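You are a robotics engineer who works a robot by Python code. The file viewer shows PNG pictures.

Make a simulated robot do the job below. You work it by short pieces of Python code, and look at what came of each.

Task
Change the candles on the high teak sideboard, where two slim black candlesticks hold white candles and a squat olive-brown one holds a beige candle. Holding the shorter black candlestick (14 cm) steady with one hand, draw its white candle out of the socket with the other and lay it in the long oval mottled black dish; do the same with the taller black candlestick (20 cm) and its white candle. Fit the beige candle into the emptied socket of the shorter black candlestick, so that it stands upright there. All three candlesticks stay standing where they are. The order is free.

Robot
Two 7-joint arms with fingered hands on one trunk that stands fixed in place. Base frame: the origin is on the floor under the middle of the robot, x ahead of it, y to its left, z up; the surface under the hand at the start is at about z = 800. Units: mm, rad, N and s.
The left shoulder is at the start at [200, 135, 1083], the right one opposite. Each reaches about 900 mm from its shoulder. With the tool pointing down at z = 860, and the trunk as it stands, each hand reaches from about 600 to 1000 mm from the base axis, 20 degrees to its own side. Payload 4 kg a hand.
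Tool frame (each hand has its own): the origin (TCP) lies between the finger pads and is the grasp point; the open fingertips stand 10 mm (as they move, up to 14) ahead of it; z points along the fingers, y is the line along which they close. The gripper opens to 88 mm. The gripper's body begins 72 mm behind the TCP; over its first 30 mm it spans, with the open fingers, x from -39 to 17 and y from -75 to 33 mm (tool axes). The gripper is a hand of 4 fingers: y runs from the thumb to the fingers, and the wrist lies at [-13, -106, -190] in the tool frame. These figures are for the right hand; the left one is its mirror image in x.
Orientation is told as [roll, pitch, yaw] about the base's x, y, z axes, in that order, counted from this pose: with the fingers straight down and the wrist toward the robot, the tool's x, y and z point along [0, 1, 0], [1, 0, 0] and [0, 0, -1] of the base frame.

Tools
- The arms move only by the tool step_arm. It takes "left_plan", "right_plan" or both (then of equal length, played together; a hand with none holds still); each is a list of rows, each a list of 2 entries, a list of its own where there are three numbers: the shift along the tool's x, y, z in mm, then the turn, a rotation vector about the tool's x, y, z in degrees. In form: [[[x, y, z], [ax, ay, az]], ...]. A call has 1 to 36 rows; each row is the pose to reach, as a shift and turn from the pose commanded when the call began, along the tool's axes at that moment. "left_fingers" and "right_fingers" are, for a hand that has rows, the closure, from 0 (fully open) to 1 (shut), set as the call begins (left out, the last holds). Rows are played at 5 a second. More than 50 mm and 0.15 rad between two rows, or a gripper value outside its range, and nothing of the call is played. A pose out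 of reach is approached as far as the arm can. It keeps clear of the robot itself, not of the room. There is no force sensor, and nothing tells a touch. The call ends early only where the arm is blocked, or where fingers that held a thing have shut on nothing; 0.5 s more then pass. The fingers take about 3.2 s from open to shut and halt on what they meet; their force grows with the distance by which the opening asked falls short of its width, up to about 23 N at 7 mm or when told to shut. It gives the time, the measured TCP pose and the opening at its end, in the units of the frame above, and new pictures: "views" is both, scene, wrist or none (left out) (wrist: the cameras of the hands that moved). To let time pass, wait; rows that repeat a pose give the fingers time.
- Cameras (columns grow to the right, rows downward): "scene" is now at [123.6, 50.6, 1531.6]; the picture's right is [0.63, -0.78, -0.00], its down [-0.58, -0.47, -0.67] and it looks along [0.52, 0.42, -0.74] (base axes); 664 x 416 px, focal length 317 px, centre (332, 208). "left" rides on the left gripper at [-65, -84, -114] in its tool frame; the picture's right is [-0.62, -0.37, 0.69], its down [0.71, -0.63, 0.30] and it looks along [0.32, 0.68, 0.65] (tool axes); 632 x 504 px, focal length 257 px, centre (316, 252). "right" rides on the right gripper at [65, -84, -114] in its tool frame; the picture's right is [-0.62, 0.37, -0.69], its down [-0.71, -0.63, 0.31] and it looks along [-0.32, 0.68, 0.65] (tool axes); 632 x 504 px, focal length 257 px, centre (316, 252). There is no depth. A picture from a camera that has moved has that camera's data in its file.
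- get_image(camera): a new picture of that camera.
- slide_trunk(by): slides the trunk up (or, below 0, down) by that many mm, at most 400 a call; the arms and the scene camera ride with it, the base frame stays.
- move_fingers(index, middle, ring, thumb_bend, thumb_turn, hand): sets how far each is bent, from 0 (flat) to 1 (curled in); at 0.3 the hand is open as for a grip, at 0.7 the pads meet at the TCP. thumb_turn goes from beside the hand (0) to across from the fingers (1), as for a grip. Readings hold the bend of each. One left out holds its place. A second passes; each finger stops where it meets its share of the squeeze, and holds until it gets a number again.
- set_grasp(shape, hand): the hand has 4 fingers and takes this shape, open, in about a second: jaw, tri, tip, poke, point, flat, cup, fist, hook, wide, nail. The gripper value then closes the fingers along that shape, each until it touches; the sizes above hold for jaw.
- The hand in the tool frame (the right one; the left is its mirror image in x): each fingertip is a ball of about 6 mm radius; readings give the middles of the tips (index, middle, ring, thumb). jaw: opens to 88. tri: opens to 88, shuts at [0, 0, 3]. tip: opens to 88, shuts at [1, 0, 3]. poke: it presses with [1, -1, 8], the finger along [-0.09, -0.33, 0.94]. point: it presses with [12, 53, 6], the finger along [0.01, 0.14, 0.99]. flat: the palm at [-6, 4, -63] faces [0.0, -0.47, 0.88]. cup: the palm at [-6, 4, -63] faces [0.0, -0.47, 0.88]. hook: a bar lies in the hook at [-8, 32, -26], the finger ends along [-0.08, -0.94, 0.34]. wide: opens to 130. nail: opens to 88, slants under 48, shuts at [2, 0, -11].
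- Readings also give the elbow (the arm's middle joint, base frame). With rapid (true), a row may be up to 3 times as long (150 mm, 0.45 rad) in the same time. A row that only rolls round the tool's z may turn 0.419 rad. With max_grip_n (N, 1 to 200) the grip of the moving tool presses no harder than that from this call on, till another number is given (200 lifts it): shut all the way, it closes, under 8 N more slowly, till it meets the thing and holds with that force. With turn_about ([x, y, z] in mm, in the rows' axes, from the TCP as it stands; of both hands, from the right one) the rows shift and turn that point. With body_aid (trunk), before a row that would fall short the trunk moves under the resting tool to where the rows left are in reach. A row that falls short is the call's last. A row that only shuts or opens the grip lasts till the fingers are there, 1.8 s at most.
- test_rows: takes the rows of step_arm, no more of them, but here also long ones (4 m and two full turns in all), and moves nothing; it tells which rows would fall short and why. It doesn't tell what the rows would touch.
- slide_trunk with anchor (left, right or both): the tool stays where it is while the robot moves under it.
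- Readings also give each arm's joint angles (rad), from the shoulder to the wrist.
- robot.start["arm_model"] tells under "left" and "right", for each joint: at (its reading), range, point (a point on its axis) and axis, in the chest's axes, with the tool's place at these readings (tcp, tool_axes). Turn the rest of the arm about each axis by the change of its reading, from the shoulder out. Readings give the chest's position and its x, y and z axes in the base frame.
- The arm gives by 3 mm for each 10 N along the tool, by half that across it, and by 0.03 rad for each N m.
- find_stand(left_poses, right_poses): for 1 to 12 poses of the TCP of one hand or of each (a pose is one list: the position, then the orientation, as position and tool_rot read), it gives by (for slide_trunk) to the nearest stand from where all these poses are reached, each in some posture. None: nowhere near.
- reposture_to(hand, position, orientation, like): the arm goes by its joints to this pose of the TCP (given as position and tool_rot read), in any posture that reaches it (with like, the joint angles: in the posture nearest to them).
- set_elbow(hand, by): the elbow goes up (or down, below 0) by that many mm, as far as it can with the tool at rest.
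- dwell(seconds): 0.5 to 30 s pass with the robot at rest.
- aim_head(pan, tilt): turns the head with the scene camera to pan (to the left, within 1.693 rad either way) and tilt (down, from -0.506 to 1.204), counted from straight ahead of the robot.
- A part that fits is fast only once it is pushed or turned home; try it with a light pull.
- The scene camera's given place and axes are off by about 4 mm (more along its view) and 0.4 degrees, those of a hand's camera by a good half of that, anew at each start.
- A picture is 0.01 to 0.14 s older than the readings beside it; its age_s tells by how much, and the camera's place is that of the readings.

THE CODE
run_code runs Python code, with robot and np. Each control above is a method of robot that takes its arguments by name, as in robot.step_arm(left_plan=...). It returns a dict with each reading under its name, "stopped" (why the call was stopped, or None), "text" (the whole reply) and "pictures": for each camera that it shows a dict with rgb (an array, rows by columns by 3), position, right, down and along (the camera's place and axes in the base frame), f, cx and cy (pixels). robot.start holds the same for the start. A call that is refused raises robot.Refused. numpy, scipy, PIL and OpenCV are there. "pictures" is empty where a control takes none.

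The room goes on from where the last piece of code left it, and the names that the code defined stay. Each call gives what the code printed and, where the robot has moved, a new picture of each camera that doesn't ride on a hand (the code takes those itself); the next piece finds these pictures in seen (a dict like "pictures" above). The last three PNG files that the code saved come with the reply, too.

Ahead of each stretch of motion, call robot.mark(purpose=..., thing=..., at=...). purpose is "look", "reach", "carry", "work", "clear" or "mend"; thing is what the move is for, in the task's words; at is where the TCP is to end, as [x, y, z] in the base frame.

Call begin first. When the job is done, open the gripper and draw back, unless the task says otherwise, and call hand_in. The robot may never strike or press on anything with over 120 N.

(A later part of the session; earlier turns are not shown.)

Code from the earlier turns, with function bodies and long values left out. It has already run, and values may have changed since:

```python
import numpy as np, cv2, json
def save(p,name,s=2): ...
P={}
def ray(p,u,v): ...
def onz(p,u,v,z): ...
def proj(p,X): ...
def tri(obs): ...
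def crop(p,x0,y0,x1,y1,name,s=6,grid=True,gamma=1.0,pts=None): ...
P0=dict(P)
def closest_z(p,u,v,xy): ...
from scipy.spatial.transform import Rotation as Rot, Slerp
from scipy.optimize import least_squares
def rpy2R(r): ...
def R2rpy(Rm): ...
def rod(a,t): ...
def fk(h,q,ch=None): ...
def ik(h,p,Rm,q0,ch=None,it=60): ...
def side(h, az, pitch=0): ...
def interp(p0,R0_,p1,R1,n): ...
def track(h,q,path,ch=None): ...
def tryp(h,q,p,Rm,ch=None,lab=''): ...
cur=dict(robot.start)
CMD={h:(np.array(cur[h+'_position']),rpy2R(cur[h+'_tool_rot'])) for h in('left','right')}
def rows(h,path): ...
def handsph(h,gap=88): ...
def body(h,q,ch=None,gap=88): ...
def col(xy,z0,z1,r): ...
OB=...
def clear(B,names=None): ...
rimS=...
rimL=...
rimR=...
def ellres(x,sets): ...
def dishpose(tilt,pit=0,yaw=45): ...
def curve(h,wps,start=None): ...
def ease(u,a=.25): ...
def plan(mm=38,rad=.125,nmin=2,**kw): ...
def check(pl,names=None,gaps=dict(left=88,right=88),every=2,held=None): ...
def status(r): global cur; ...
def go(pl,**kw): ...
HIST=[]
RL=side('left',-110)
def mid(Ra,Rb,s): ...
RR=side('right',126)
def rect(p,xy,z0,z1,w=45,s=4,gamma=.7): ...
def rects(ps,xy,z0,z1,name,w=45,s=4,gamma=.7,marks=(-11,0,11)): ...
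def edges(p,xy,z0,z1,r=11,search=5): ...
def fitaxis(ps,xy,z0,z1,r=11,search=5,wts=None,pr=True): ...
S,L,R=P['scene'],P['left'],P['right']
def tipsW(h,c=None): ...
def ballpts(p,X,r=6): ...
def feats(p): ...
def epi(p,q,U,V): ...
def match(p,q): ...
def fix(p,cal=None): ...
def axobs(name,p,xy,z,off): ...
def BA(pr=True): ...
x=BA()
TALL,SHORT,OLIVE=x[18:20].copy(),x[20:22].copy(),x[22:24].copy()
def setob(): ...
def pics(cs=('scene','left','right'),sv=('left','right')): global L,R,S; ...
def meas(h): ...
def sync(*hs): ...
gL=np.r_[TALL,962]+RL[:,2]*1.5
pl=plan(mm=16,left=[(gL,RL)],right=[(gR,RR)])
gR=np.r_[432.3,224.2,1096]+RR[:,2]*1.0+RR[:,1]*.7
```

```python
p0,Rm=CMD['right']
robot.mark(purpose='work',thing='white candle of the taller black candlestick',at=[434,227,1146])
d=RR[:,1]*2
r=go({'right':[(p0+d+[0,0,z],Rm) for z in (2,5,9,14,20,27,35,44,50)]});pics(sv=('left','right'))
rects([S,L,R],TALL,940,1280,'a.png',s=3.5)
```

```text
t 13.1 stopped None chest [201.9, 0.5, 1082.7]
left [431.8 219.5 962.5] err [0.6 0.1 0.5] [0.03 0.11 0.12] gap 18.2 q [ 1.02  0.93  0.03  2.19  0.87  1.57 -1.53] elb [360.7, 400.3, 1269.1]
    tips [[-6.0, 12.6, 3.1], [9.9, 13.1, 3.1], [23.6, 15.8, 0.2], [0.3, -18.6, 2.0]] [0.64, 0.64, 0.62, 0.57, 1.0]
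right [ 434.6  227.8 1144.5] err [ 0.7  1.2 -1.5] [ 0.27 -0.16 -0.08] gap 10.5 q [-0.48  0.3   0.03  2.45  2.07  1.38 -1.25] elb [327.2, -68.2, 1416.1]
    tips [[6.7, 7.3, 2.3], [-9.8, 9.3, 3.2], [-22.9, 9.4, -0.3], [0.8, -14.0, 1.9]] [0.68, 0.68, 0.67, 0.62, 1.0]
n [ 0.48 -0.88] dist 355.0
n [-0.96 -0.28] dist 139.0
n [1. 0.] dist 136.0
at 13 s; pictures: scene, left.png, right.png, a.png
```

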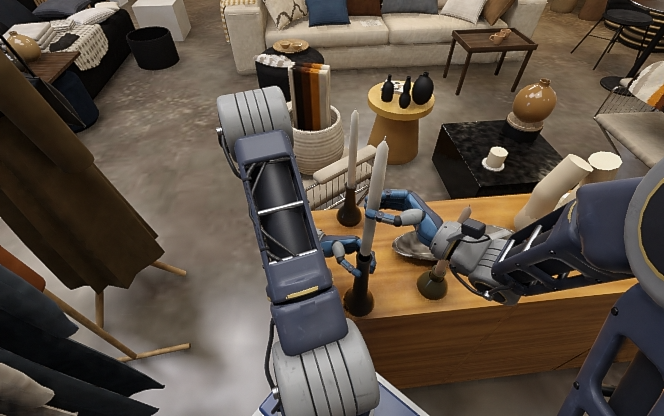

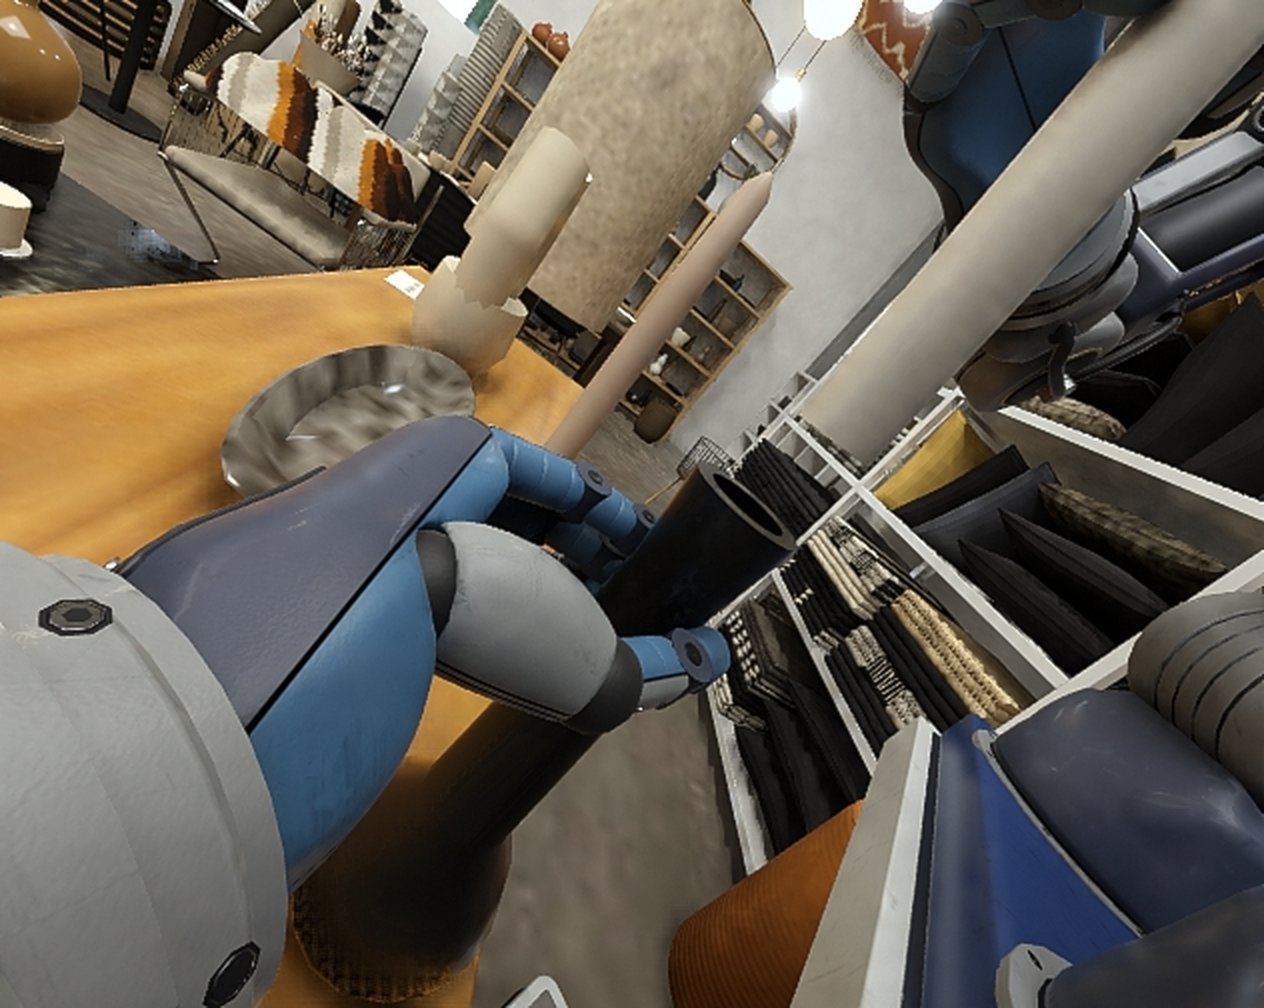

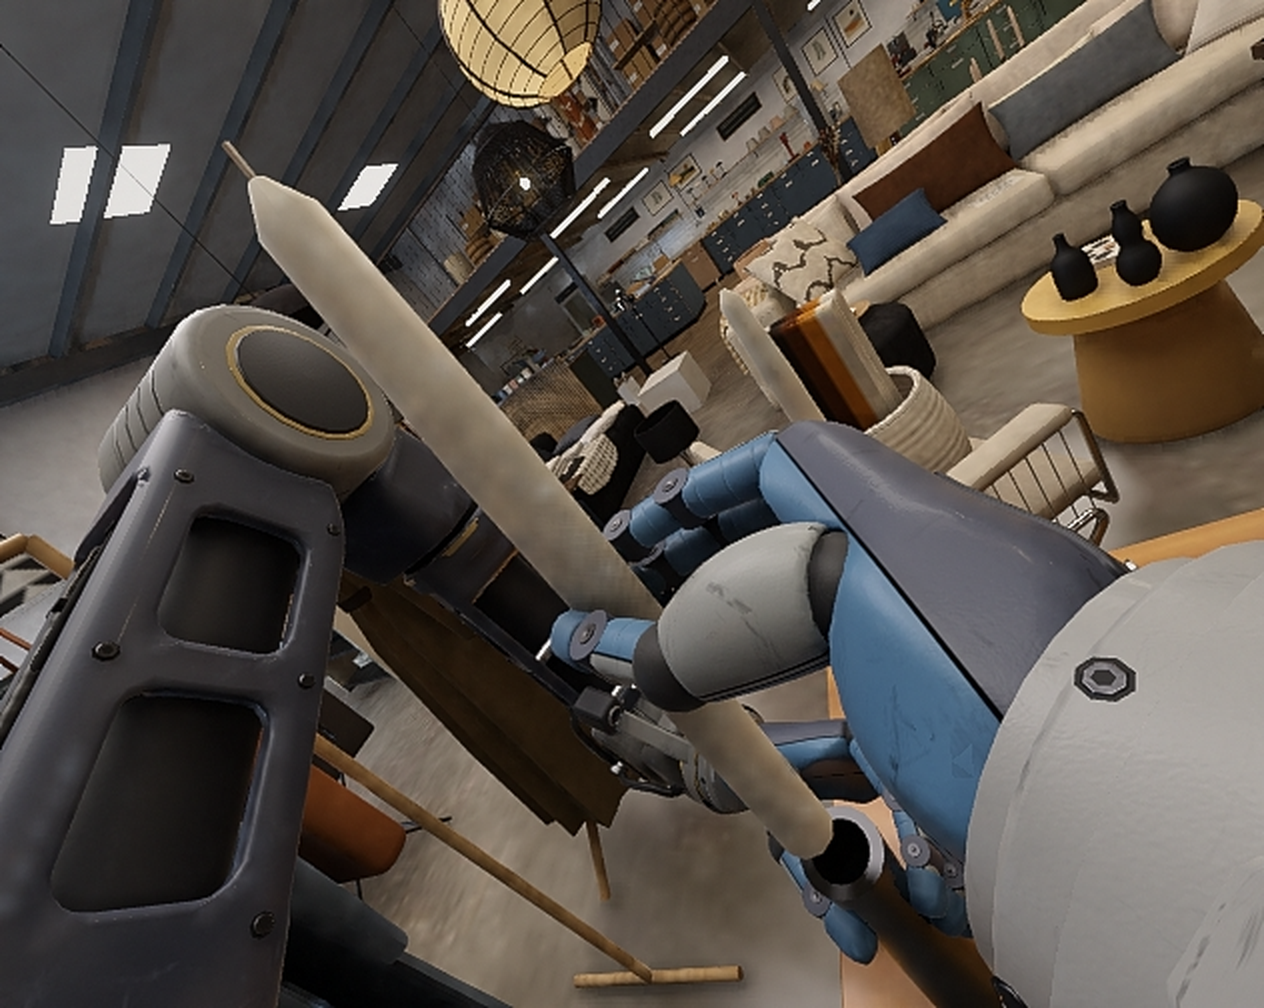

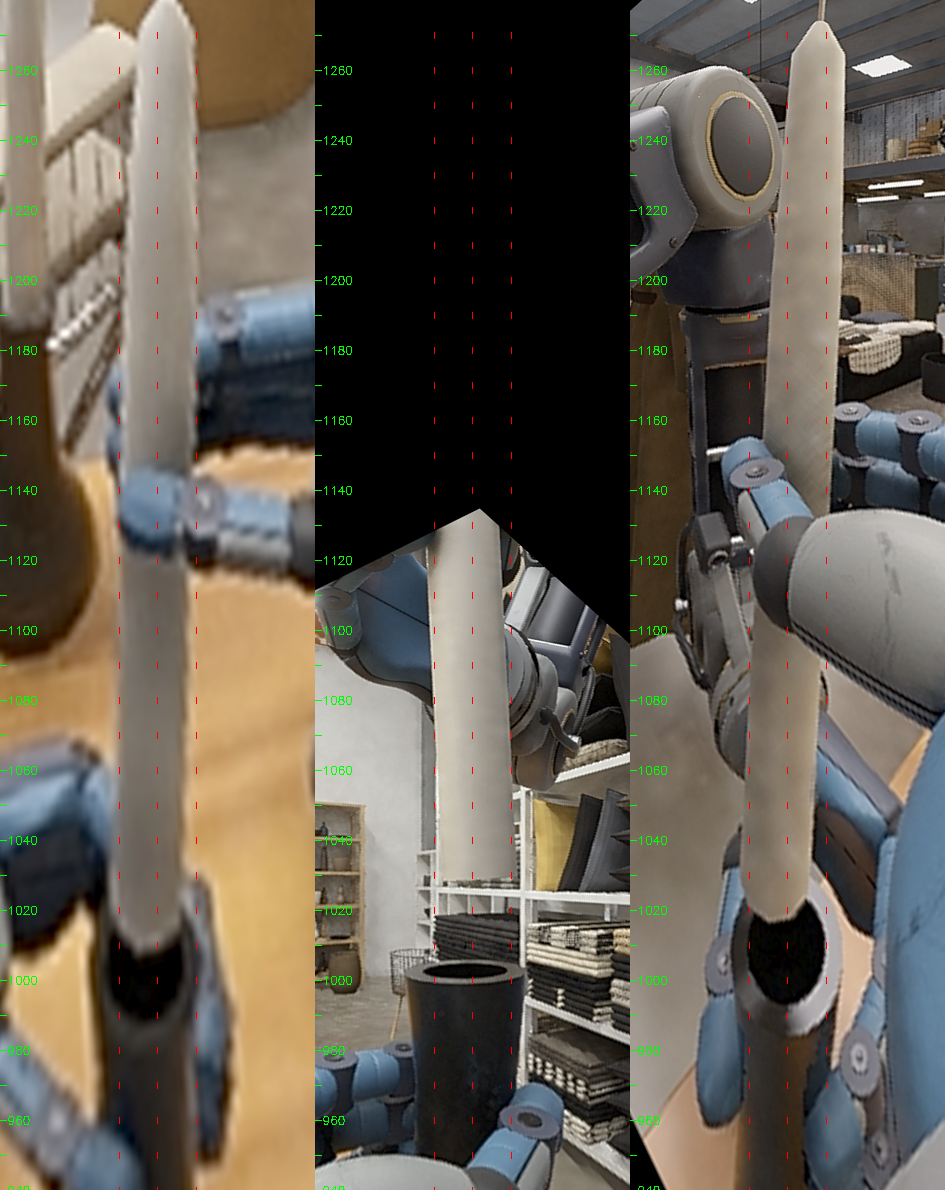

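```python
def inhand(X,h='right'):
    p,Rm=meas(h);return Rm.T@(np.array(X)-p)
cb=inhand([429.3,223.4,1028.5]);ct=inhand([442,223.5,1276]);print(cb,ct)
S0,L0,R0_=[fix(P0[c]) for c in('scene','left','right')]
s=least_squares(ellres,[737,116,828,175,60,-.785],args=([(S0,rimS),(L0,rimL),(R0_,rimR),(L,np.array([(220,455),(232,420),(275,383),(330,356),(385,344),(430,348),(465,370),(474,400),(228,484)])/2)],));print(s.x,np.degrees(s.x[5]),np.std(s.fun))
DISH=s.x;ax=np.array([np.cos(DISH[5]),np.sin(DISH[5])]);lat=np.array([-ax[1],ax[0]])
print(tri([(S0,456,245.5),(R0_,113,253)]), 'paper',tri([(S0,587.5,232),(R0_,279,258.5)]))
def ell(k,z,n=90): return [np.r_[DISH[:2]+ax*DISH[3]*k*np.cos(t)+lat*DISH[4]*k*np.sin(t),z] for t in np.linspace(0,6.283,n)]
crop(L,100,160,250,260,'a.png',8,pts=ell(1,DISH[2])+ell(.65,806),gamma=.7,grid=False)
crop(L0,450,20,560,185,'b.png',6,pts=ell(1,DISH[2])+ell(.65,806),gamma=.7,grid=False)
crop(R0_,0,200,220,300,'c.png',6,pts=ell(1,DISH[2])+ell(.65,806),gamma=.7,grid=False)
```

```text
[-115.96   -7.45   -0.71] [131.5    4.13  -7.53]
[729.99 116.08 834.84 178.32  59.62  -0.78] -44.632377121954605 1.7566888606036792
(array([730.4, 112.8, 817.3]), [2.1, 2.1]) paper (array([1027.5, -164.2,  802.5]), [0.2, 0.2])
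at 13 s; pictures: a.png, b.png, c.png
```

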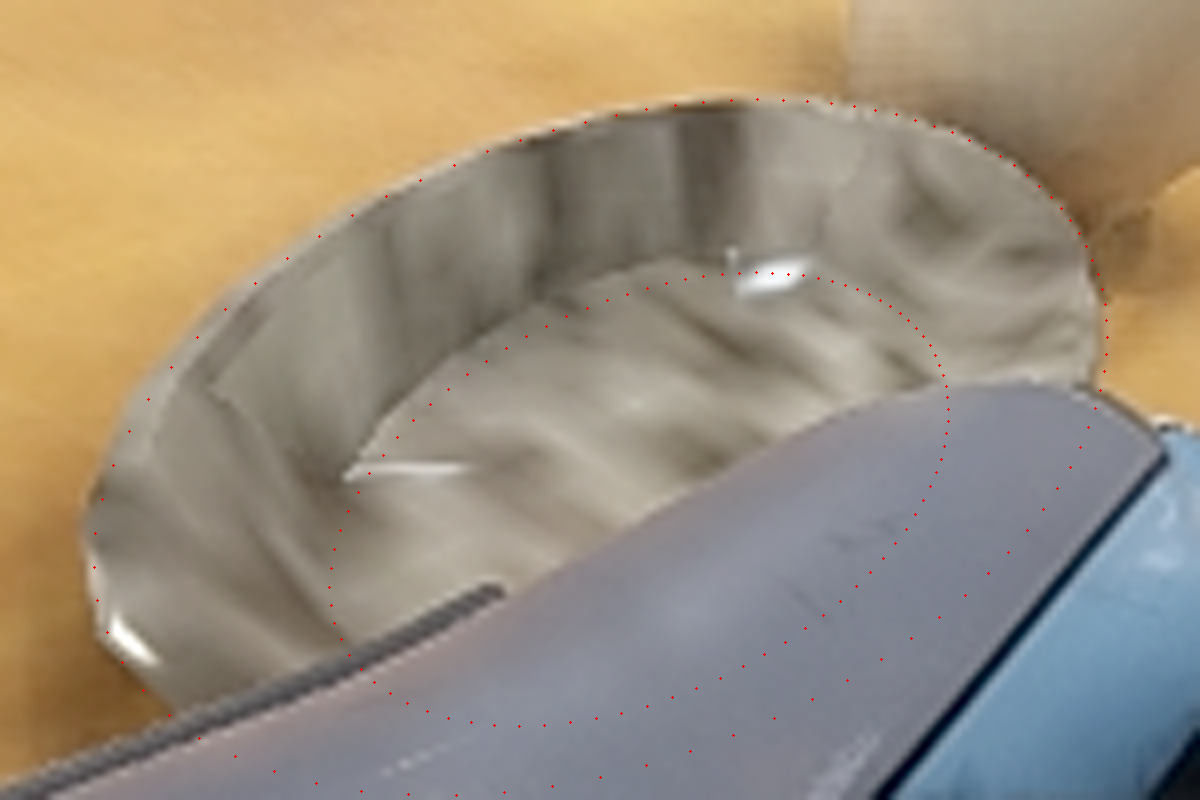

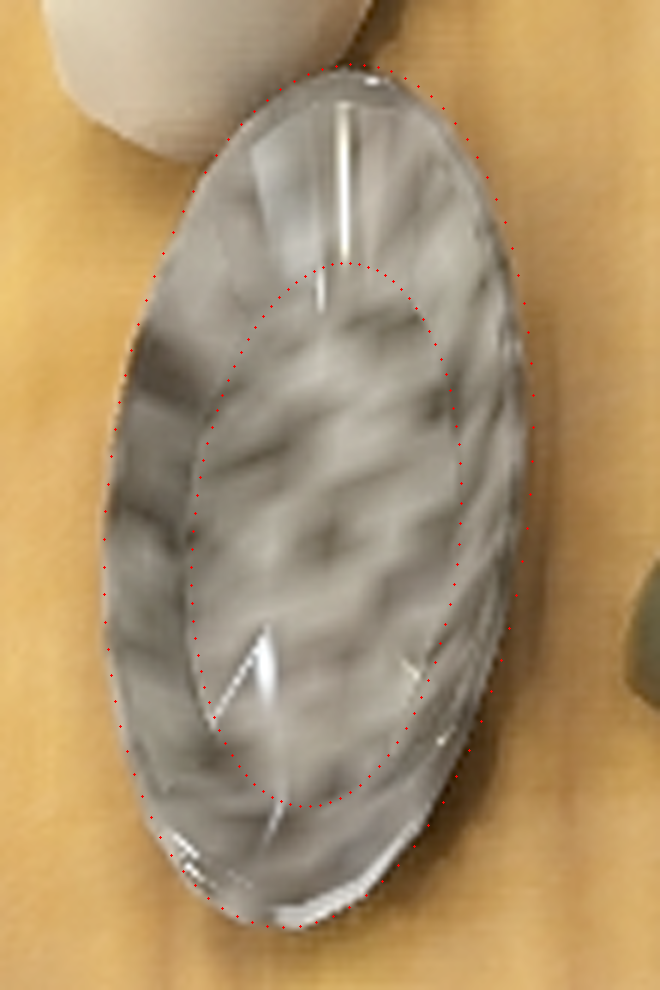

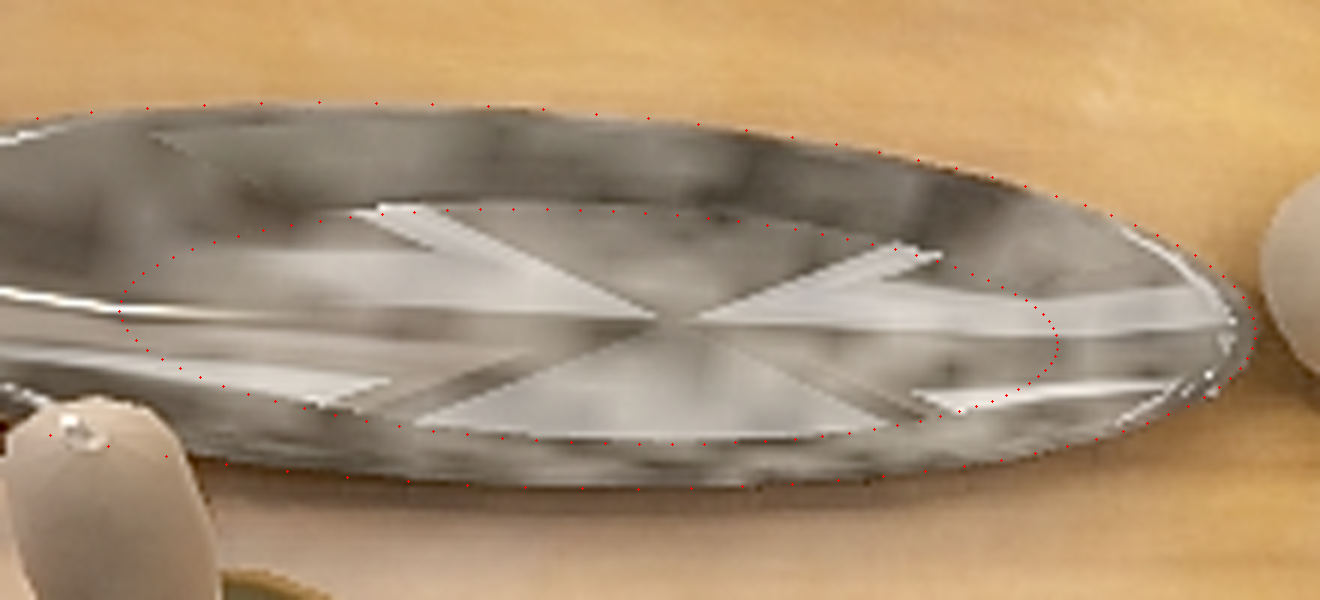

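```python
def laypose(cb,ct,al,la,z,tilt):
    a=(ct-cb)/np.linalg.norm(ct-cb);c=(ct+cb)/2
    Rc=Rot.align_vectors([[1,0,0]],[a])[0].as_matrix()
    Rm=dishpose(tilt,0,np.degrees(DISH[5])+90)@Rc
    return np.r_[DISH[:2]+ax*al+lat*la,z]-Rm@c,Rm
pD,RD=laypose(cb,ct,5,-8,822,17)
sync('left','right')
pl0,Rl0=CMD['left']
RLs=side('left',-80)
gLs=np.r_[SHORT,908]+RLs[:,2]*3.5+RLs[:,1]*1.5
preLs=gLs-RLs[:,2]*55
pr0,Rr0=CMD['right']
plR=plan(right=[((520,238,1165),mid(Rr0,RD,.35)),((650,205,1115),mid(Rr0,RD,.75)),((728,135,980),mid(Rr0,RD,.98)),(pD+[0,0,45],RD)])['right']
n=len(plR)
plL=[CMD['left']]*7+plan(nmin=n-7,left=[(pl0-Rl0[:,2]*55,Rl0),((560,440,925),mid(Rl0,RLs,.7)),(preLs,RLs)])['left']
pl=dict(left=plL,right=plR);print(len(plL),n)
check(pl,names=['tall','short','shortc','olive','beige','vase'],gaps=dict(left=70,right=20),held=(-116,135),every=1)
```

```text
26 26
rows 26
0 l [432. 220. 962.] [ 1.02  0.93  0.03  2.18  0.87  1.57 -1.53] {'tall': (14, 12)} LR 54 low 897
0 r [ 436.  228. 1145.] [-0.49  0.31  0.03  2.45  2.07  1.37 -1.24] {'tall': (9, 47)} LR 54 low 1018
1 l [432. 220. 962.] [ 1.02  0.93  0.03  2.18  0.87  1.57 -1.53] {'tall': (14, 12)} LR 53 low 897
1 r [ 439.  229. 1147.] [-0.49  0.3   0.03  2.43  2.04  1.34 -1.22] {'tall': (12, 47)} LR 53 low 1020
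2 l [432. 220. 962.] [ 1.02  0.93  0.03  2.18  0.87  1.57 -1.53] {'tall': (14, 12)} LR 53 low 897
2 r [ 445.  231. 1151.] [-0.49  0.28  0.02  2.39  2.    1.29 -1.19] {'tall': (17, 47)} LR 53 low 1023
3 l [432. 220. 962.] [ 1.02  0.93  0.03  2.18  0.87  1.57 -1.53] {'tall': (14, 12)} LR 53 low 897
3 r [ 453.  233. 1155.] [-0.49  0.26  0.01  2.34  1.94  1.23 -1.15] {'tall': (27, 47)} LR 53 low 1028
4 l [432. 220. 962.] [ 1.02  0.93  0.03  2.18  0.87  1.57 -1.53] {'tall': (14, 12)} LR 57 low 897
4 r [ 464.  235. 1158.] [-0.49  0.24 -0.01  2.28  1.85  1.17 -1.08] {'tall': (41, 47), 'beige': (57, 24)} LR 57 low 1033
5 l [432. 220. 962.] [ 1.02  0.93  0.03  2.18  0.87  1.57 -1.53] {'tall': (14, 12)} LR 66 low 897
5 r [ 478.  237. 1162.] [-0.49  0.23 -0.02  2.2   1.74  1.1  -1.01] {'beige': (57, 23)} LR 66 low 1040
6 l [432. 220. 962.] [ 1.02  0.93  0.03  2.18  0.87  1.57 -1.53] {'tall': (14, 12)} LR 82 low 897
6 r [ 495.  238. 1164.] [-0.5   0.23 -0.03  2.1   1.6   1.04 -0.92] {} LR 82 low 1046
7 l [433. 222. 962.] [ 1.02  0.93  0.03  2.17  0.87  1.57 -1.53] {'tall': (14, 12)} LR 87 low 897
7 r [ 514.  238. 1165.] [-0.51  0.25 -0.05  2.    1.45  1.   -0.83] {} LR 87 low 1053
8 l [435. 229. 962.] [ 1.02  0.94  0.03  2.15  0.86  1.59 -1.51] {'tall': (15, 12)} LR 91 low 897
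8 r [ 533.  237. 1164.] [-0.52  0.27 -0.07  1.89  1.3   0.98 -0.75] {'beige': (56, 47)} LR 91 low 1059
9 l [439. 241. 962.] [ 1.03  0.94  0.02  2.11  0.86  1.61 -1.49] {'tall': (19, 8)} LR 100 low 897
9 r [ 556.  234. 1160.] [-0.54  0.31 -0.09  1.78  1.15  0.97 -0.67] {'beige': (50, 47)} LR 100 low 1063
10 l [445. 257. 962.] [ 1.03  0.95  0.02  2.05  0.85  1.65 -1.45] {'tall': (29, 8)} LR 115 low 897
10 r [ 580.  229. 1152.] [-0.55  0.36 -0.12  1.68  1.01  0.97 -0.62] {'beige': (57, 47)} LR 115 low 1065
11 l [453. 277. 962.] [ 1.04  0.97  0.02  1.97  0.85  1.69 -1.41] {'tall': (45, 12)} LR 131 low 897
11 r [ 604.  222. 1142.] [-0.57  0.41 -0.15  1.58  0.89  0.98 -0.58] {} LR 131 low 1065
12 l [463. 299. 961.] [ 1.05  1.    0.01  1.89  0.86  1.73 -1.37] {} LR 151 low 896
12 r [ 627.  214. 1130.] [-0.59  0.46 -0.18  1.5   0.79  0.99 -0.57] {} LR 151 low 1064
13 l [473. 321. 958.] [ 1.06  1.02  0.01  1.81  0.88  1.76 -1.33] {} LR 174 low 893
13 r [ 647.  206. 1117.] [-0.6   0.5  -0.21  1.44  0.71  1.   -0.57] {} LR 174 low 1061
14 l [484. 344. 955.] [ 1.07  1.06  0.01  1.72  0.91  1.79 -1.28] {} LR 174 low 889
14 r [ 666.  196. 1100.] [-0.61  0.55 -0.23  1.39  0.64  0.99 -0.58] {} LR 174 low 1055
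15 l [496. 367. 950.] [ 1.09  1.09  0.01  1.64  0.95  1.81 -1.24] {} LR 160 low 884
15 r [ 686.  182. 1077.] [-0.62  0.6  -0.26  1.37  0.59  0.95 -0.61] {} LR 160 low 1041
16 l [508. 388. 944.] [ 1.1   1.13  0.01  1.56  1.    1.82 -1.19] {'short': (56, 5)} LR 158 low 879
16 r [ 705.  166. 1048.] [-0.61  0.65 -0.28  1.36  0.54  0.9  -0.66] {} LR 158 low 1021
17 l [521. 407. 939.] [ 1.11  1.17  0.01  1.49  1.05  1.82 -1.15] {'short': (42, 9), 'shortc': (50, 1)} LR 168 low 873
17 r [ 719.  150. 1016.] [-0.61  0.69 -0.29  1.38  0.52  0.83 -0.71] {} LR 168 low 998
18 l [536. 423. 933.] [ 1.12  1.2   0.01  1.42  1.1   1.81 -1.11] {'short': (33, 4), 'shortc': (40, 0)} LR 183 low 868
18 r [727. 137. 985.] [-0.59  0.73 -0.28  1.41  0.52  0.76 -0.76] {'beige': (45, 27)} LR 183 low 971
19 l [551. 435. 928.] [ 1.12  1.23  0.02  1.37  1.15  1.79 -1.07] {'short': (24, 0), 'shortc': (32, 0)} LR 184 low 862
19 r [730. 126. 955.] [-0.57  0.76 -0.26  1.45  0.54  0.69 -0.81] {'beige': (40, 27), 'vase': (57, 47)} LR 184 low 941
20 l [568. 444. 923.] [ 1.11  1.25  0.03  1.33  1.2   1.77 -1.04] {'short': (19, 0), 'shortc': (28, 0)} LR 185 low 857
20 r [732. 118. 928.] [-0.54  0.79 -0.24  1.47  0.55  0.63 -0.85] {'beige': (39, 27), 'vase': (50, 47)} LR 185 low 914
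21 l [588. 450. 918.] [ 1.1   1.28  0.04  1.29  1.24  1.73 -1.01] {'short': (20, 8), 'shortc': (30, 0)} LR 185 low 852
21 r [733. 112. 905.] [-0.52  0.83 -0.22  1.49  0.57  0.59 -0.89] {'beige': (38, 27), 'vase': (45, 47)} LR 185 low 891
22 l [605. 454. 913.] [ 1.09  1.3   0.05  1.26  1.28  1.7  -0.99] {'short': (26, 0), 'shortc': (38, 0)} LR 186 low 848
22 r [734. 107. 887.] [-0.5   0.85 -0.2   1.5   0.58  0.55 -0.92] {'beige': (37, 27), 'vase': (42, 47)} LR 186 low 873
23 l [617. 456. 910.] [ 1.09  1.31  0.06  1.24  1.31  1.67 -0.98] {'short': (33, 8), 'shortc': (45, 0)} LR 186 low 845
23 r [734. 104. 873.] [-0.49  0.87 -0.19  1.51  0.59  0.52 -0.94] {'beige': (37, 32), 'vase': (40, 47)} LR 186 low 859
24 l [625. 457. 909.] [ 1.08  1.32  0.07  1.22  1.33  1.66 -0.97] {'short': (38, 8), 'shortc': (50, 0)} LR 186 low 843
24 r [734. 103. 865.] [-0.48  0.89 -0.18  1.51  0.6   0.5  -0.95] {'olive': (58, 69), 'beige': (35, 32), 'vase': (39, 47)} LR 186 low 851
25 l [628. 457. 908.] [ 1.08  1.32  0.07  1.22  1.33  1.65 -0.97] {'short': (38, 12), 'shortc': (52, 0)} LR 186 low 843
25 r [734. 102. 863.] [-0.48  0.89 -0.17  1.51  0.6   0.5  -0.95] {'olive': (57, 69), 'beige': (35, 32), 'vase': (39, 47)} LR 186 low 848
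every row is in reach
left fingertips at the last pose, as now bent (base frame): [[641.0, 455.0, 915.0], [642.0, 455.0, 899.0], [645.0, 458.0, 886.0], [611.0, 450.0, 909.0]]
right fingertips at the last pose, as now bent (base frame): [[733.0, 111.0, 857.0], [746.0, 100.0, 857.0], [757.0, 93.0, 860.0], [723.0, 91.0, 865.0]]
at 13 s; pictures: scene
```

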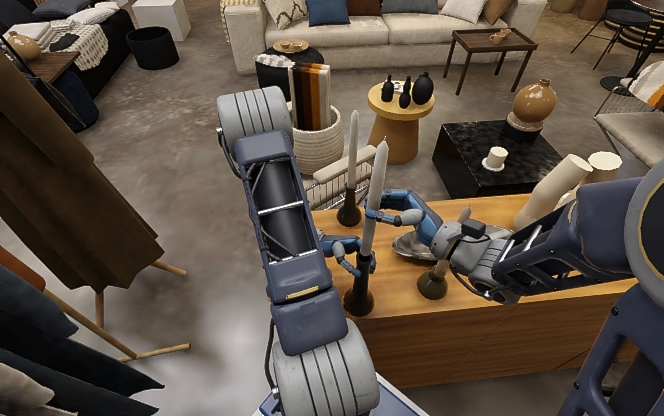

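```python
plL=[CMD['left']]*7+plan(nmin=n-7,left=[(pl0-Rl0[:,2]*55,Rl0),((545,455,925),mid(Rl0,RLs,.7)),(preLs,RLs)])['left']
pl=dict(left=plL,right=plR)
robot.mark(purpose='carry',thing='white candle of the taller candlestick, to the oval dish',at=[float(v) for v in pD.round()])
r=go(pl,left_fingers=.2);pics(sv=('left','right'))
rects([S,L,R],SHORT,790,1180,'a.png',s=3,w=50)
```

```text
t 18.7 stopped None chest [203.3, 0.6, 1082.2]
left [629.9 454.2 909.4] err [ 2.3 -3.2  1.4] [-0.29 -0.05 -0.32] gap 68.9 q [ 1.15  1.32  0.21  1.23  1.23  1.57 -0.95] elb [354.2, 459.2, 1137.4]
right [731.9 101.1 863.3] err [-2.1 -0.9  0.6] [-0.24  0.16 -0.03] gap 5.7 q [-0.49  0.88 -0.19  1.52  0.61  0.5  -0.96] elb [469.8, -0.6, 1283.2]
    tips [[5.1, 2.8, 2.8], [-10.1, 1.0, 0.6], [-21.5, 3.6, -1.8], [0.0, -4.9, 0.3]] [0.71, 0.72, 0.71, 0.66, 1.0]
n [ 0.57 -0.82] dist 625.0
n [-0.81 -0.58] dist 182.0
n [1.   0.05] dist 296.0
at 19 s; pictures: scene, left.png, right.png, a.png
```

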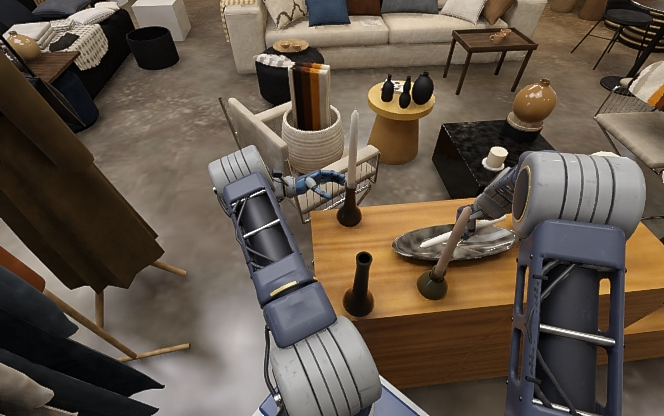

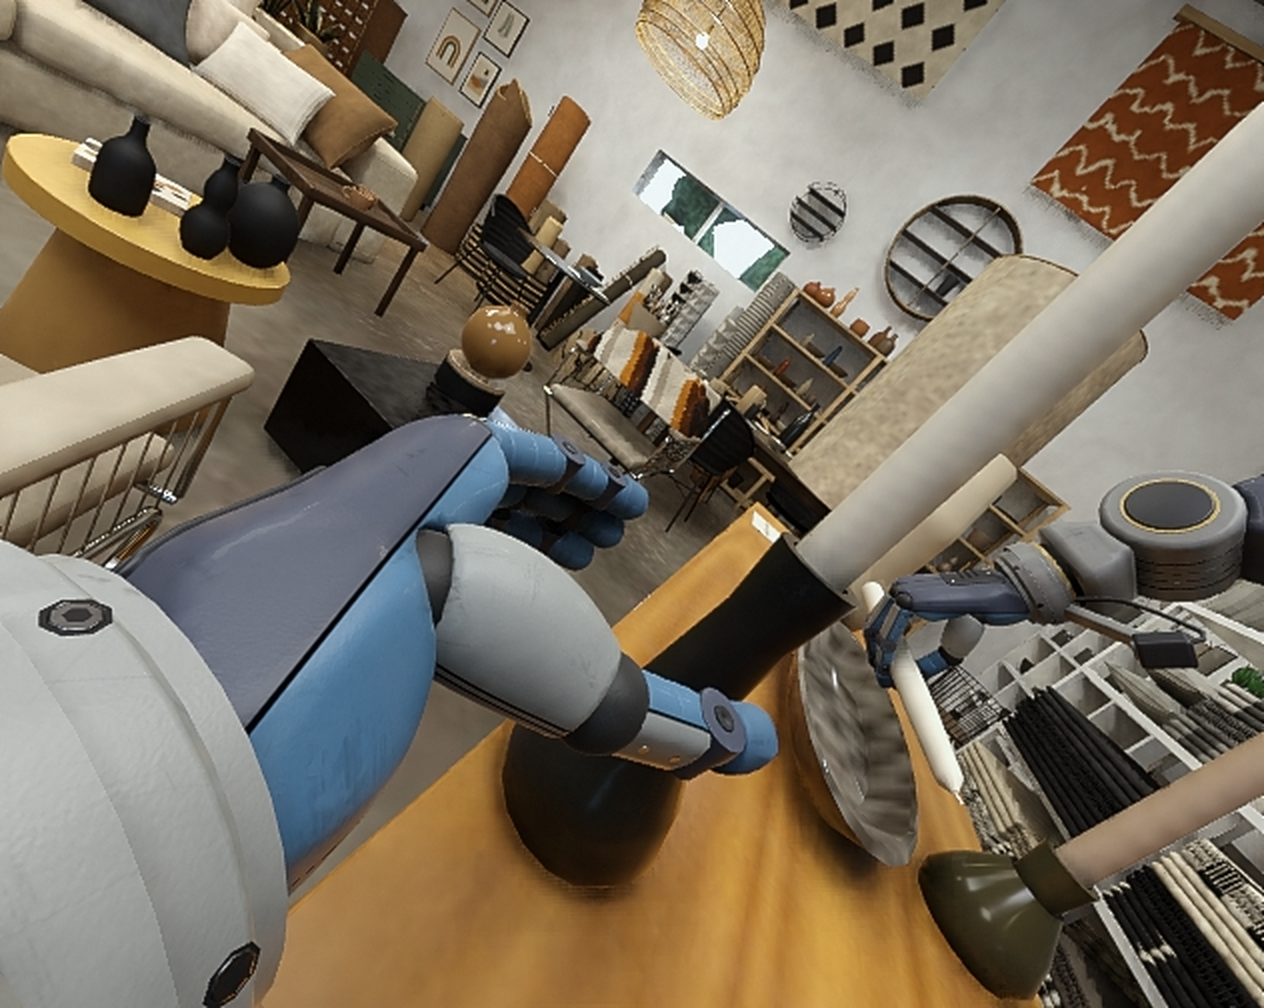

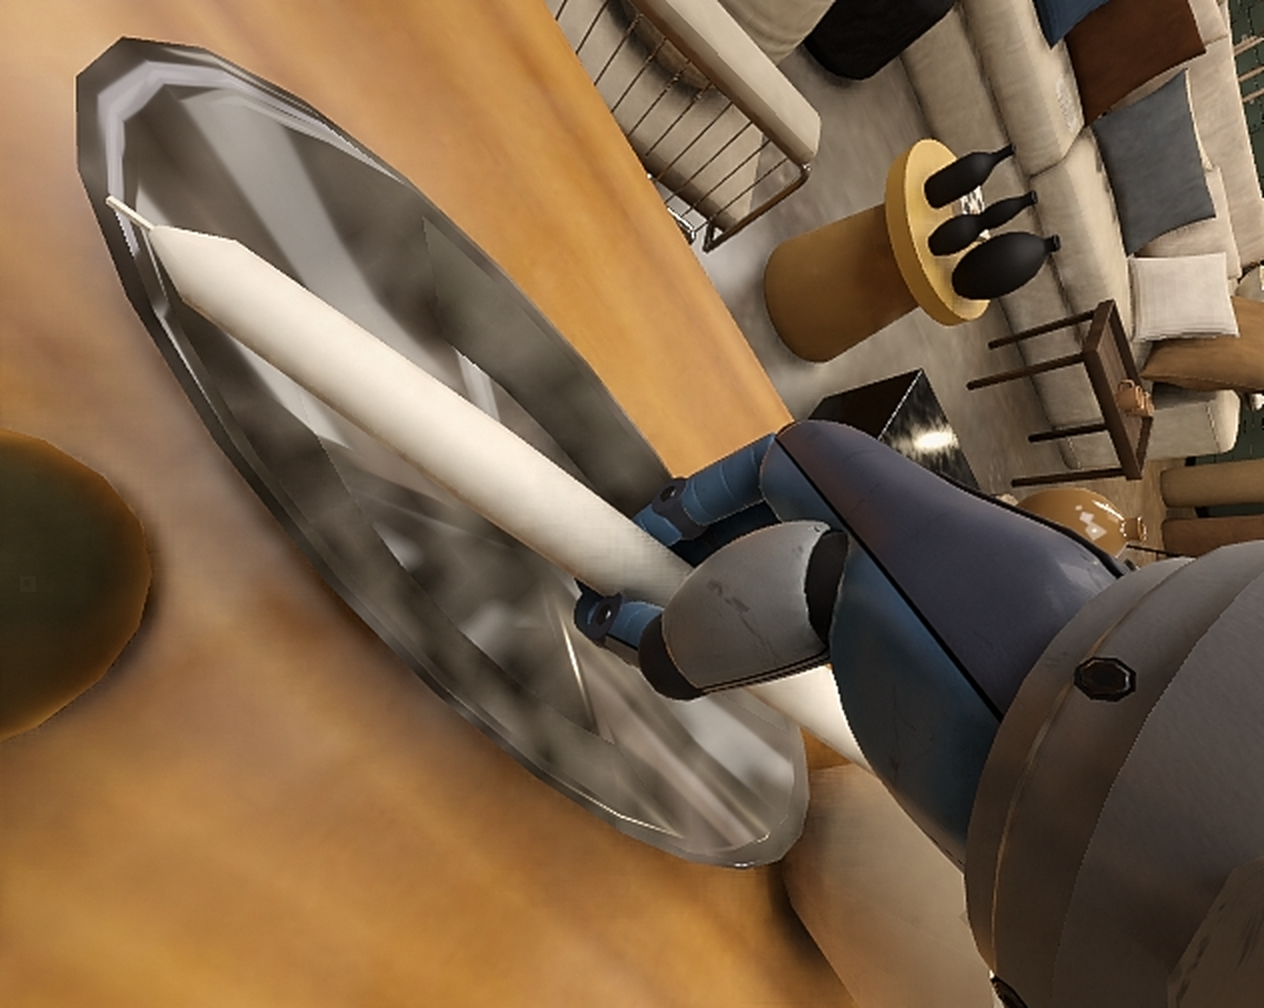

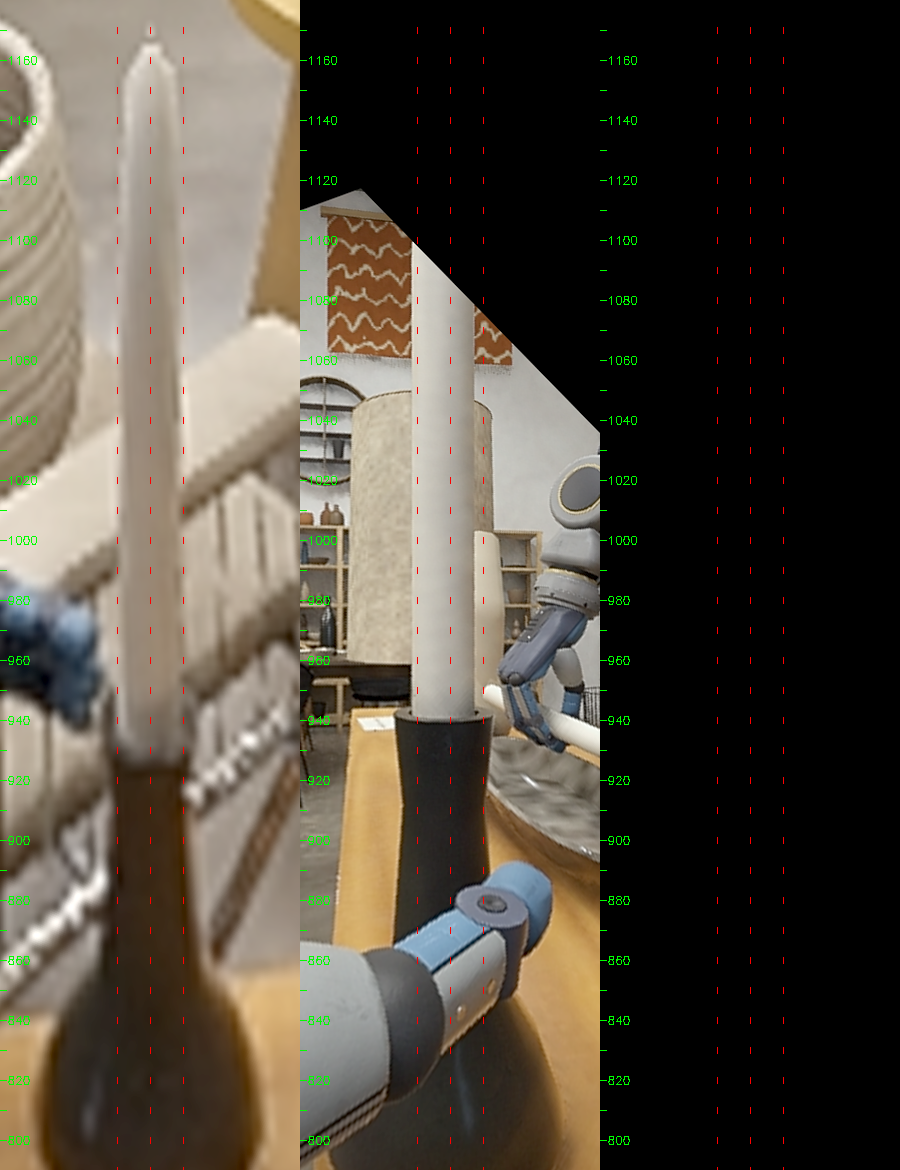

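```python
crop(L,400,260,620,440,'a.png',6,gamma=.8)
crop(S,385,190,525,270,'b.png',8,gamma=.8)
def fitcandle(edgeobs,ptobs,x0,Lc=247,r=10.5):
    # x = bottom(3), tip(3)
    def res(x):
        b,t=x[:3],x[3:];a=(t-b)/np.linalg.norm(t-b);o_=[(np.linalg.norm(t-b)-Lc)*2]
        for p,U,w in edgeobs:
            for u in U:
                o,d=ray(p,*u);n=np.cross(a,d);n/=np.linalg.norm(n);o_.append(w*(abs((o-b)@n)-r))
        for p,u,which,w in ptobs:
            o,d=ray(p,*u);e=(t if which=='t' else b)-o;o_+=list(w*(e-d*(e@d)))
        return o_
    s=least_squares(res,x0);print('res',s.fun.round(1));return s.x[:3],s.x[3:]
p,Rm=meas('right')
b,t=fitcandle([(R,np.array([(450,390),(620,510),(400,457),(570,573),(770,704),(850,759)])/2,1)],[(R,(76.5,114.5),'t',1),(L,(477.5,395.5),'t',.5),(S,(420,245.5),'t',.2),(L,(435.5,294),'b',.3)],np.r_[p+Rm@[-116,0,-14],p+Rm@[131,0,-10]])
print(b,t,inhand(b),inhand(t))
crop(R,0,0,480,480,'c.png',2,grid=False,pts=ell(1,DISH[2])+ell(.65,810))
```

```text
res [ 0.4 -0.8  5.8 -1.5 -6.  -6.4 -2.6  3.4  3.8  1.2  0.6 -0.2  1.1  0.4 -0.4  0.3 -6.  -3.3 -2.6]
[825.73  28.16 883.68] [627.44 175.5  874.15] [-118.85    1.88  -20.27] [127.35 -16.9   -7.89]
at 19 s; pictures: a.png, b.png, c.png
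```

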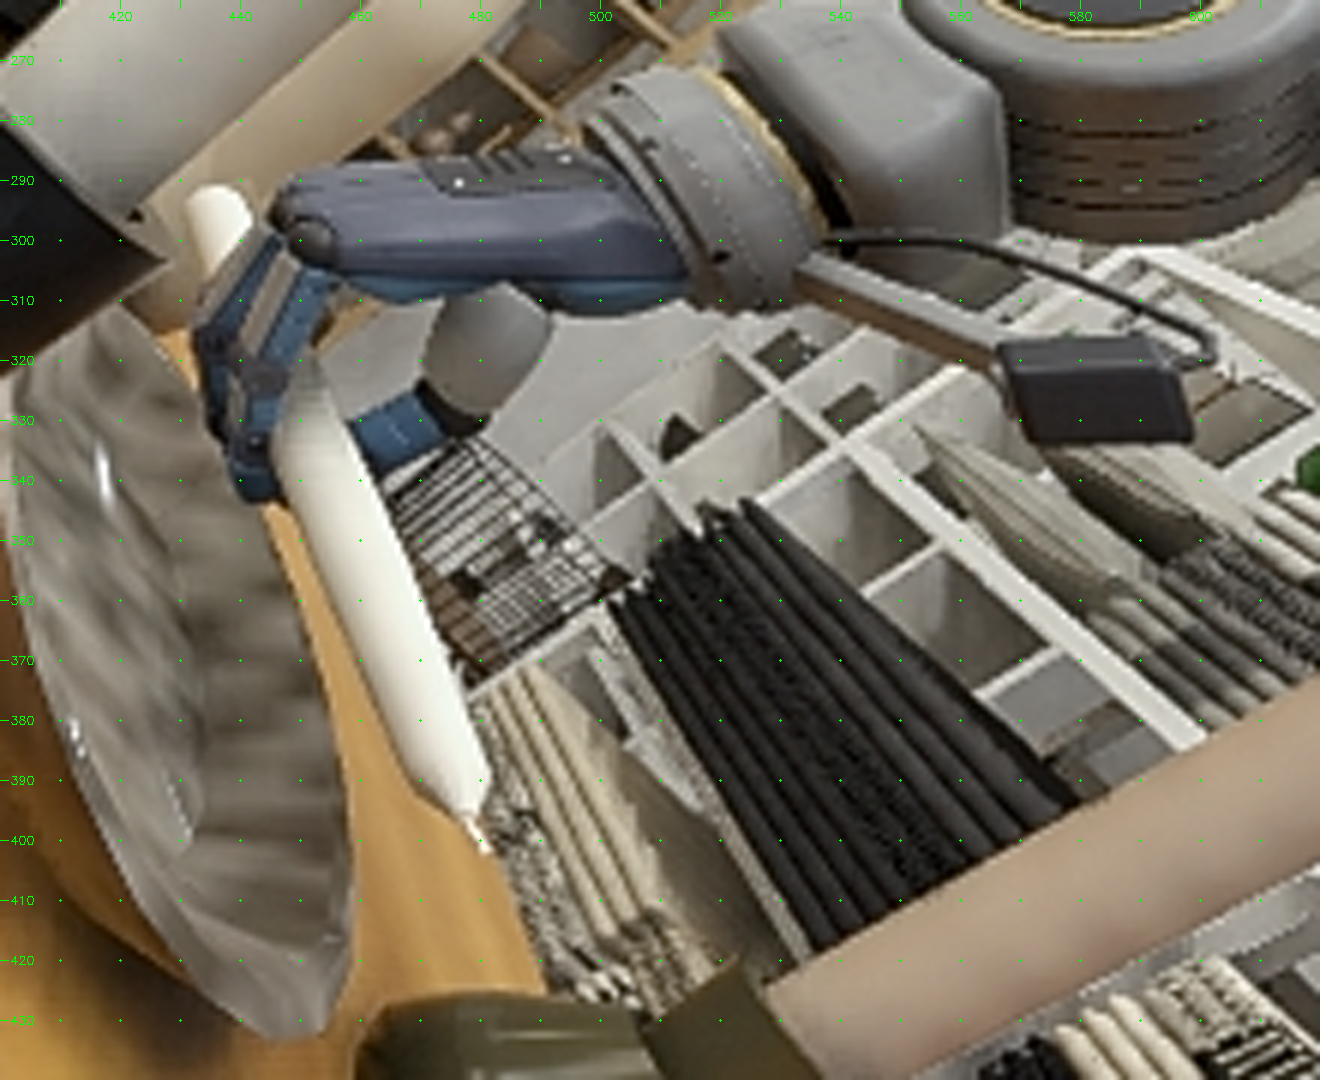

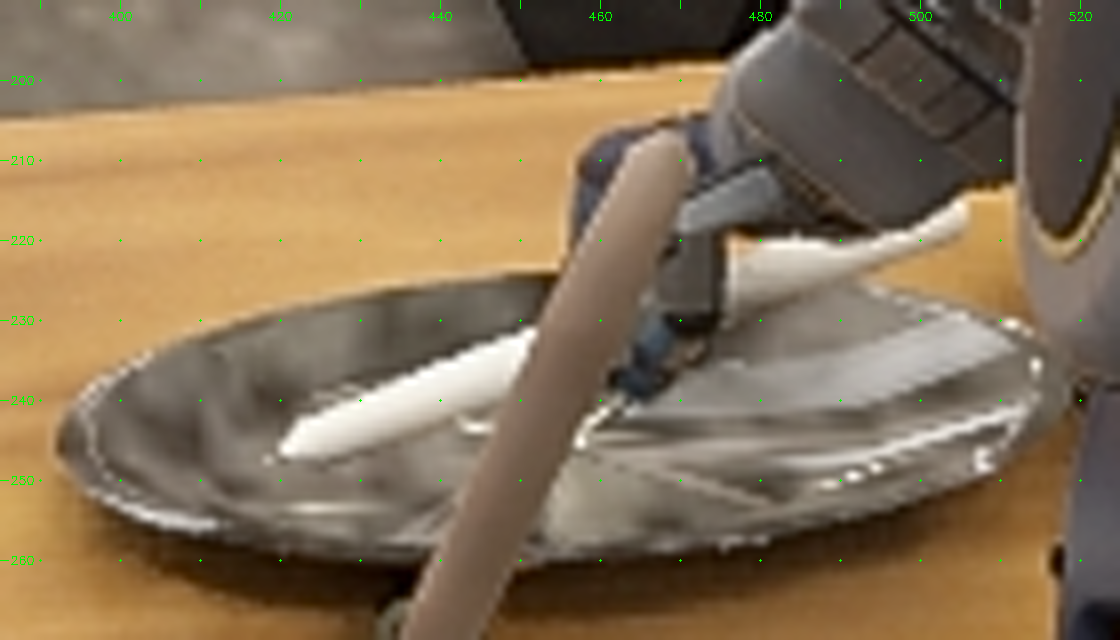

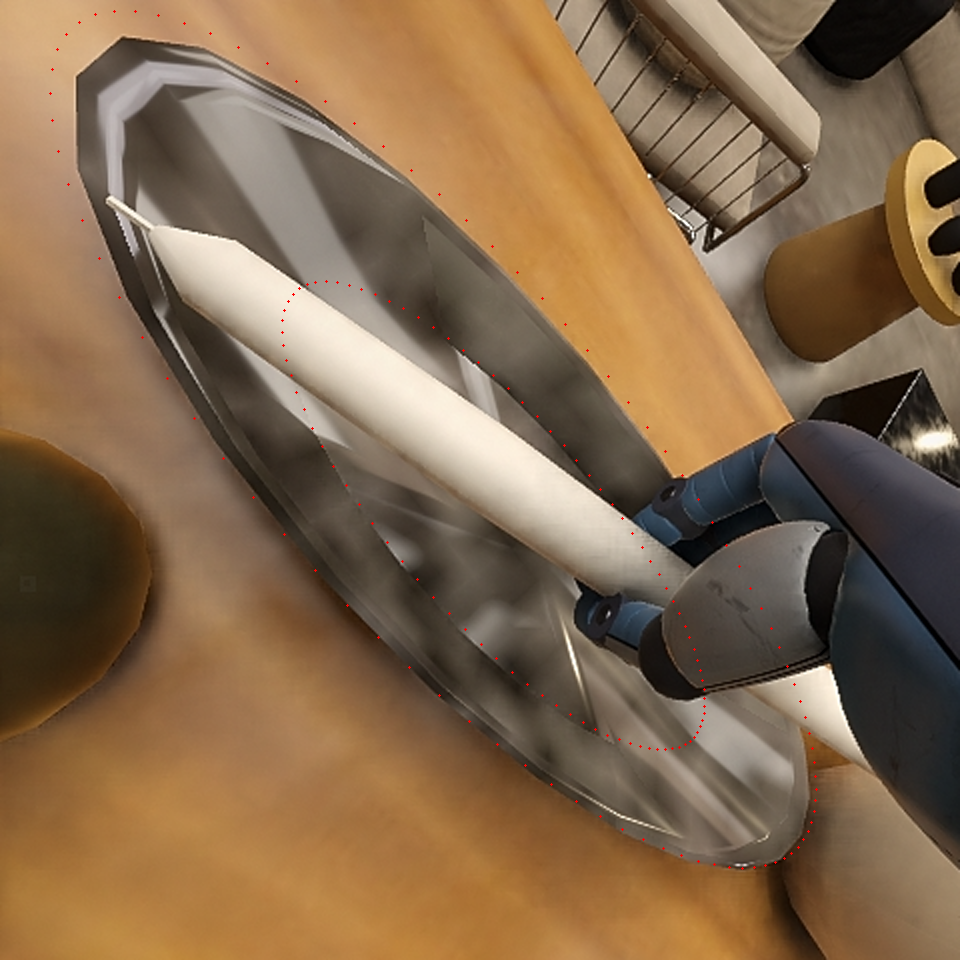

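```python
t0=tri([(R,76.5,114.5),(L,477.7,396),(S,420,246.5)]);b0=tri([(L,436,294.5),(S,505.5,216.5)]);print(t0,b0)
b,t=fitcandle([(R,np.array([(450,390),(620,510),(400,457),(570,573),(770,704),(850,759)])/2,1)],[(R,(76.5,114.5),'t',1),(L,(477.7,396),'t',.5),(S,(420,246.5),'t',.2),(L,(436,294.5),'b',.3),(S,(505.5,216.5),'b',.2)],np.r_[b0[0],t0[0]])
print(b,t,inhand(b),inhand(t))
rimR2=np.array([(122,38),(77,75),(79,170),(125,293),(216,445),(330,587),(445,700),(548,780),(632,831),(700,860),(750,868),(785,857),(804,828),(807,780),(190,47),(290,95),(410,182),(520,290),(610,393),(670,470)])/2
rimL2=np.array([(120,305),(12,380),(8,500),(60,790),(125,935),(210,1020),(280,1038),(325,1020),(355,920),(340,740),(290,550)])/6+[400,260]
s=least_squares(ellres,[737,116,828,175,60,-.785],args=([(S0,rimS),(L0,rimL),(R0_,rimR),(R,rimR2),(L,rimL2)],));print(s.x,np.degrees(s.x[5]),np.std(s.fun))
DISH=s.x;ax=np.array([np.cos(DISH[5]),np.sin(DISH[5])]);lat=np.array([-ax[1],ax[0]])
def dc(X): return np.array([(X[:2]-DISH[:2])@ax,(X[:2]-DISH[:2])@lat,X[2]]).round(1)
for z in (804,808,812): print(z,[dc(onz(R,u/2,v/2,z))[:2] for u,v in [(455,349),(530,420),(585,485),(350,490),(410,575),(480,645),(600,737)]],dc(onz(L,400+192/6,260+842/6,z)),dc(onz(L,400+185/6,260+600/6,z)))
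print(dc(b),dc(t))
```

```text
(array([624.5, 174.8, 870.8]), [2.1, 1.6, 1.6]) (array([840.3,  43.2, 891.8]), [1.7, 1.7])
res [ 0.2 -1.4 -0.2 -0.7  0.  -0.3  0.3  0.5 -0.4 -0.3 -1.1 -0.3  0.   0.1 -0.8 -0.1 -1.3 -0.7 -0.4 -0.2  0.4 -0.2]
[834.96  44.92 892.25] [624.26 172.19 870.89] [-114.73   17.12  -34.05] [127.57 -20.31  -3.41]
[731.88 115.09 831.63 178.79  59.62  -0.79] -45.02132216645461 2.4265339299454847
804 [array([-78.6,  29.1]), array([-40.7,  35.3]), array([-5. , 36.6]), array([-60.4, -33.4]), array([-26.2, -38.8]), array([ 10.2, -38.8]), array([ 76.4, -30.9])] [-70.3 -32.3 804. ] [ 59.5 -40.7 804. ]
808 [array([-78.1,  27.2]), array([-41. ,  33.3]), array([-6.1, 34.6]), array([-60.3, -34. ]), array([-26.8, -39.3]), array([  8.9, -39.2]), array([ 73.7, -31.6])] [-79.4 -27.7 808. ] [ 47.4 -35.8 808. ]
812 [array([-77.6,  25.4]), array([-41.3,  31.3]), array([-7.1, 32.6]), array([-60.2, -34.6]), array([-27.4, -39.8]), array([  7.5, -39.7]), array([ 71. , -32.2])] [-88.4 -23.  812. ] [ 35.3 -30.9 812. ]
[122.5  23.3 892.2] [-116.5  -35.8  870.9]
at 19 s; pictures: none, as the robot has not moved
```

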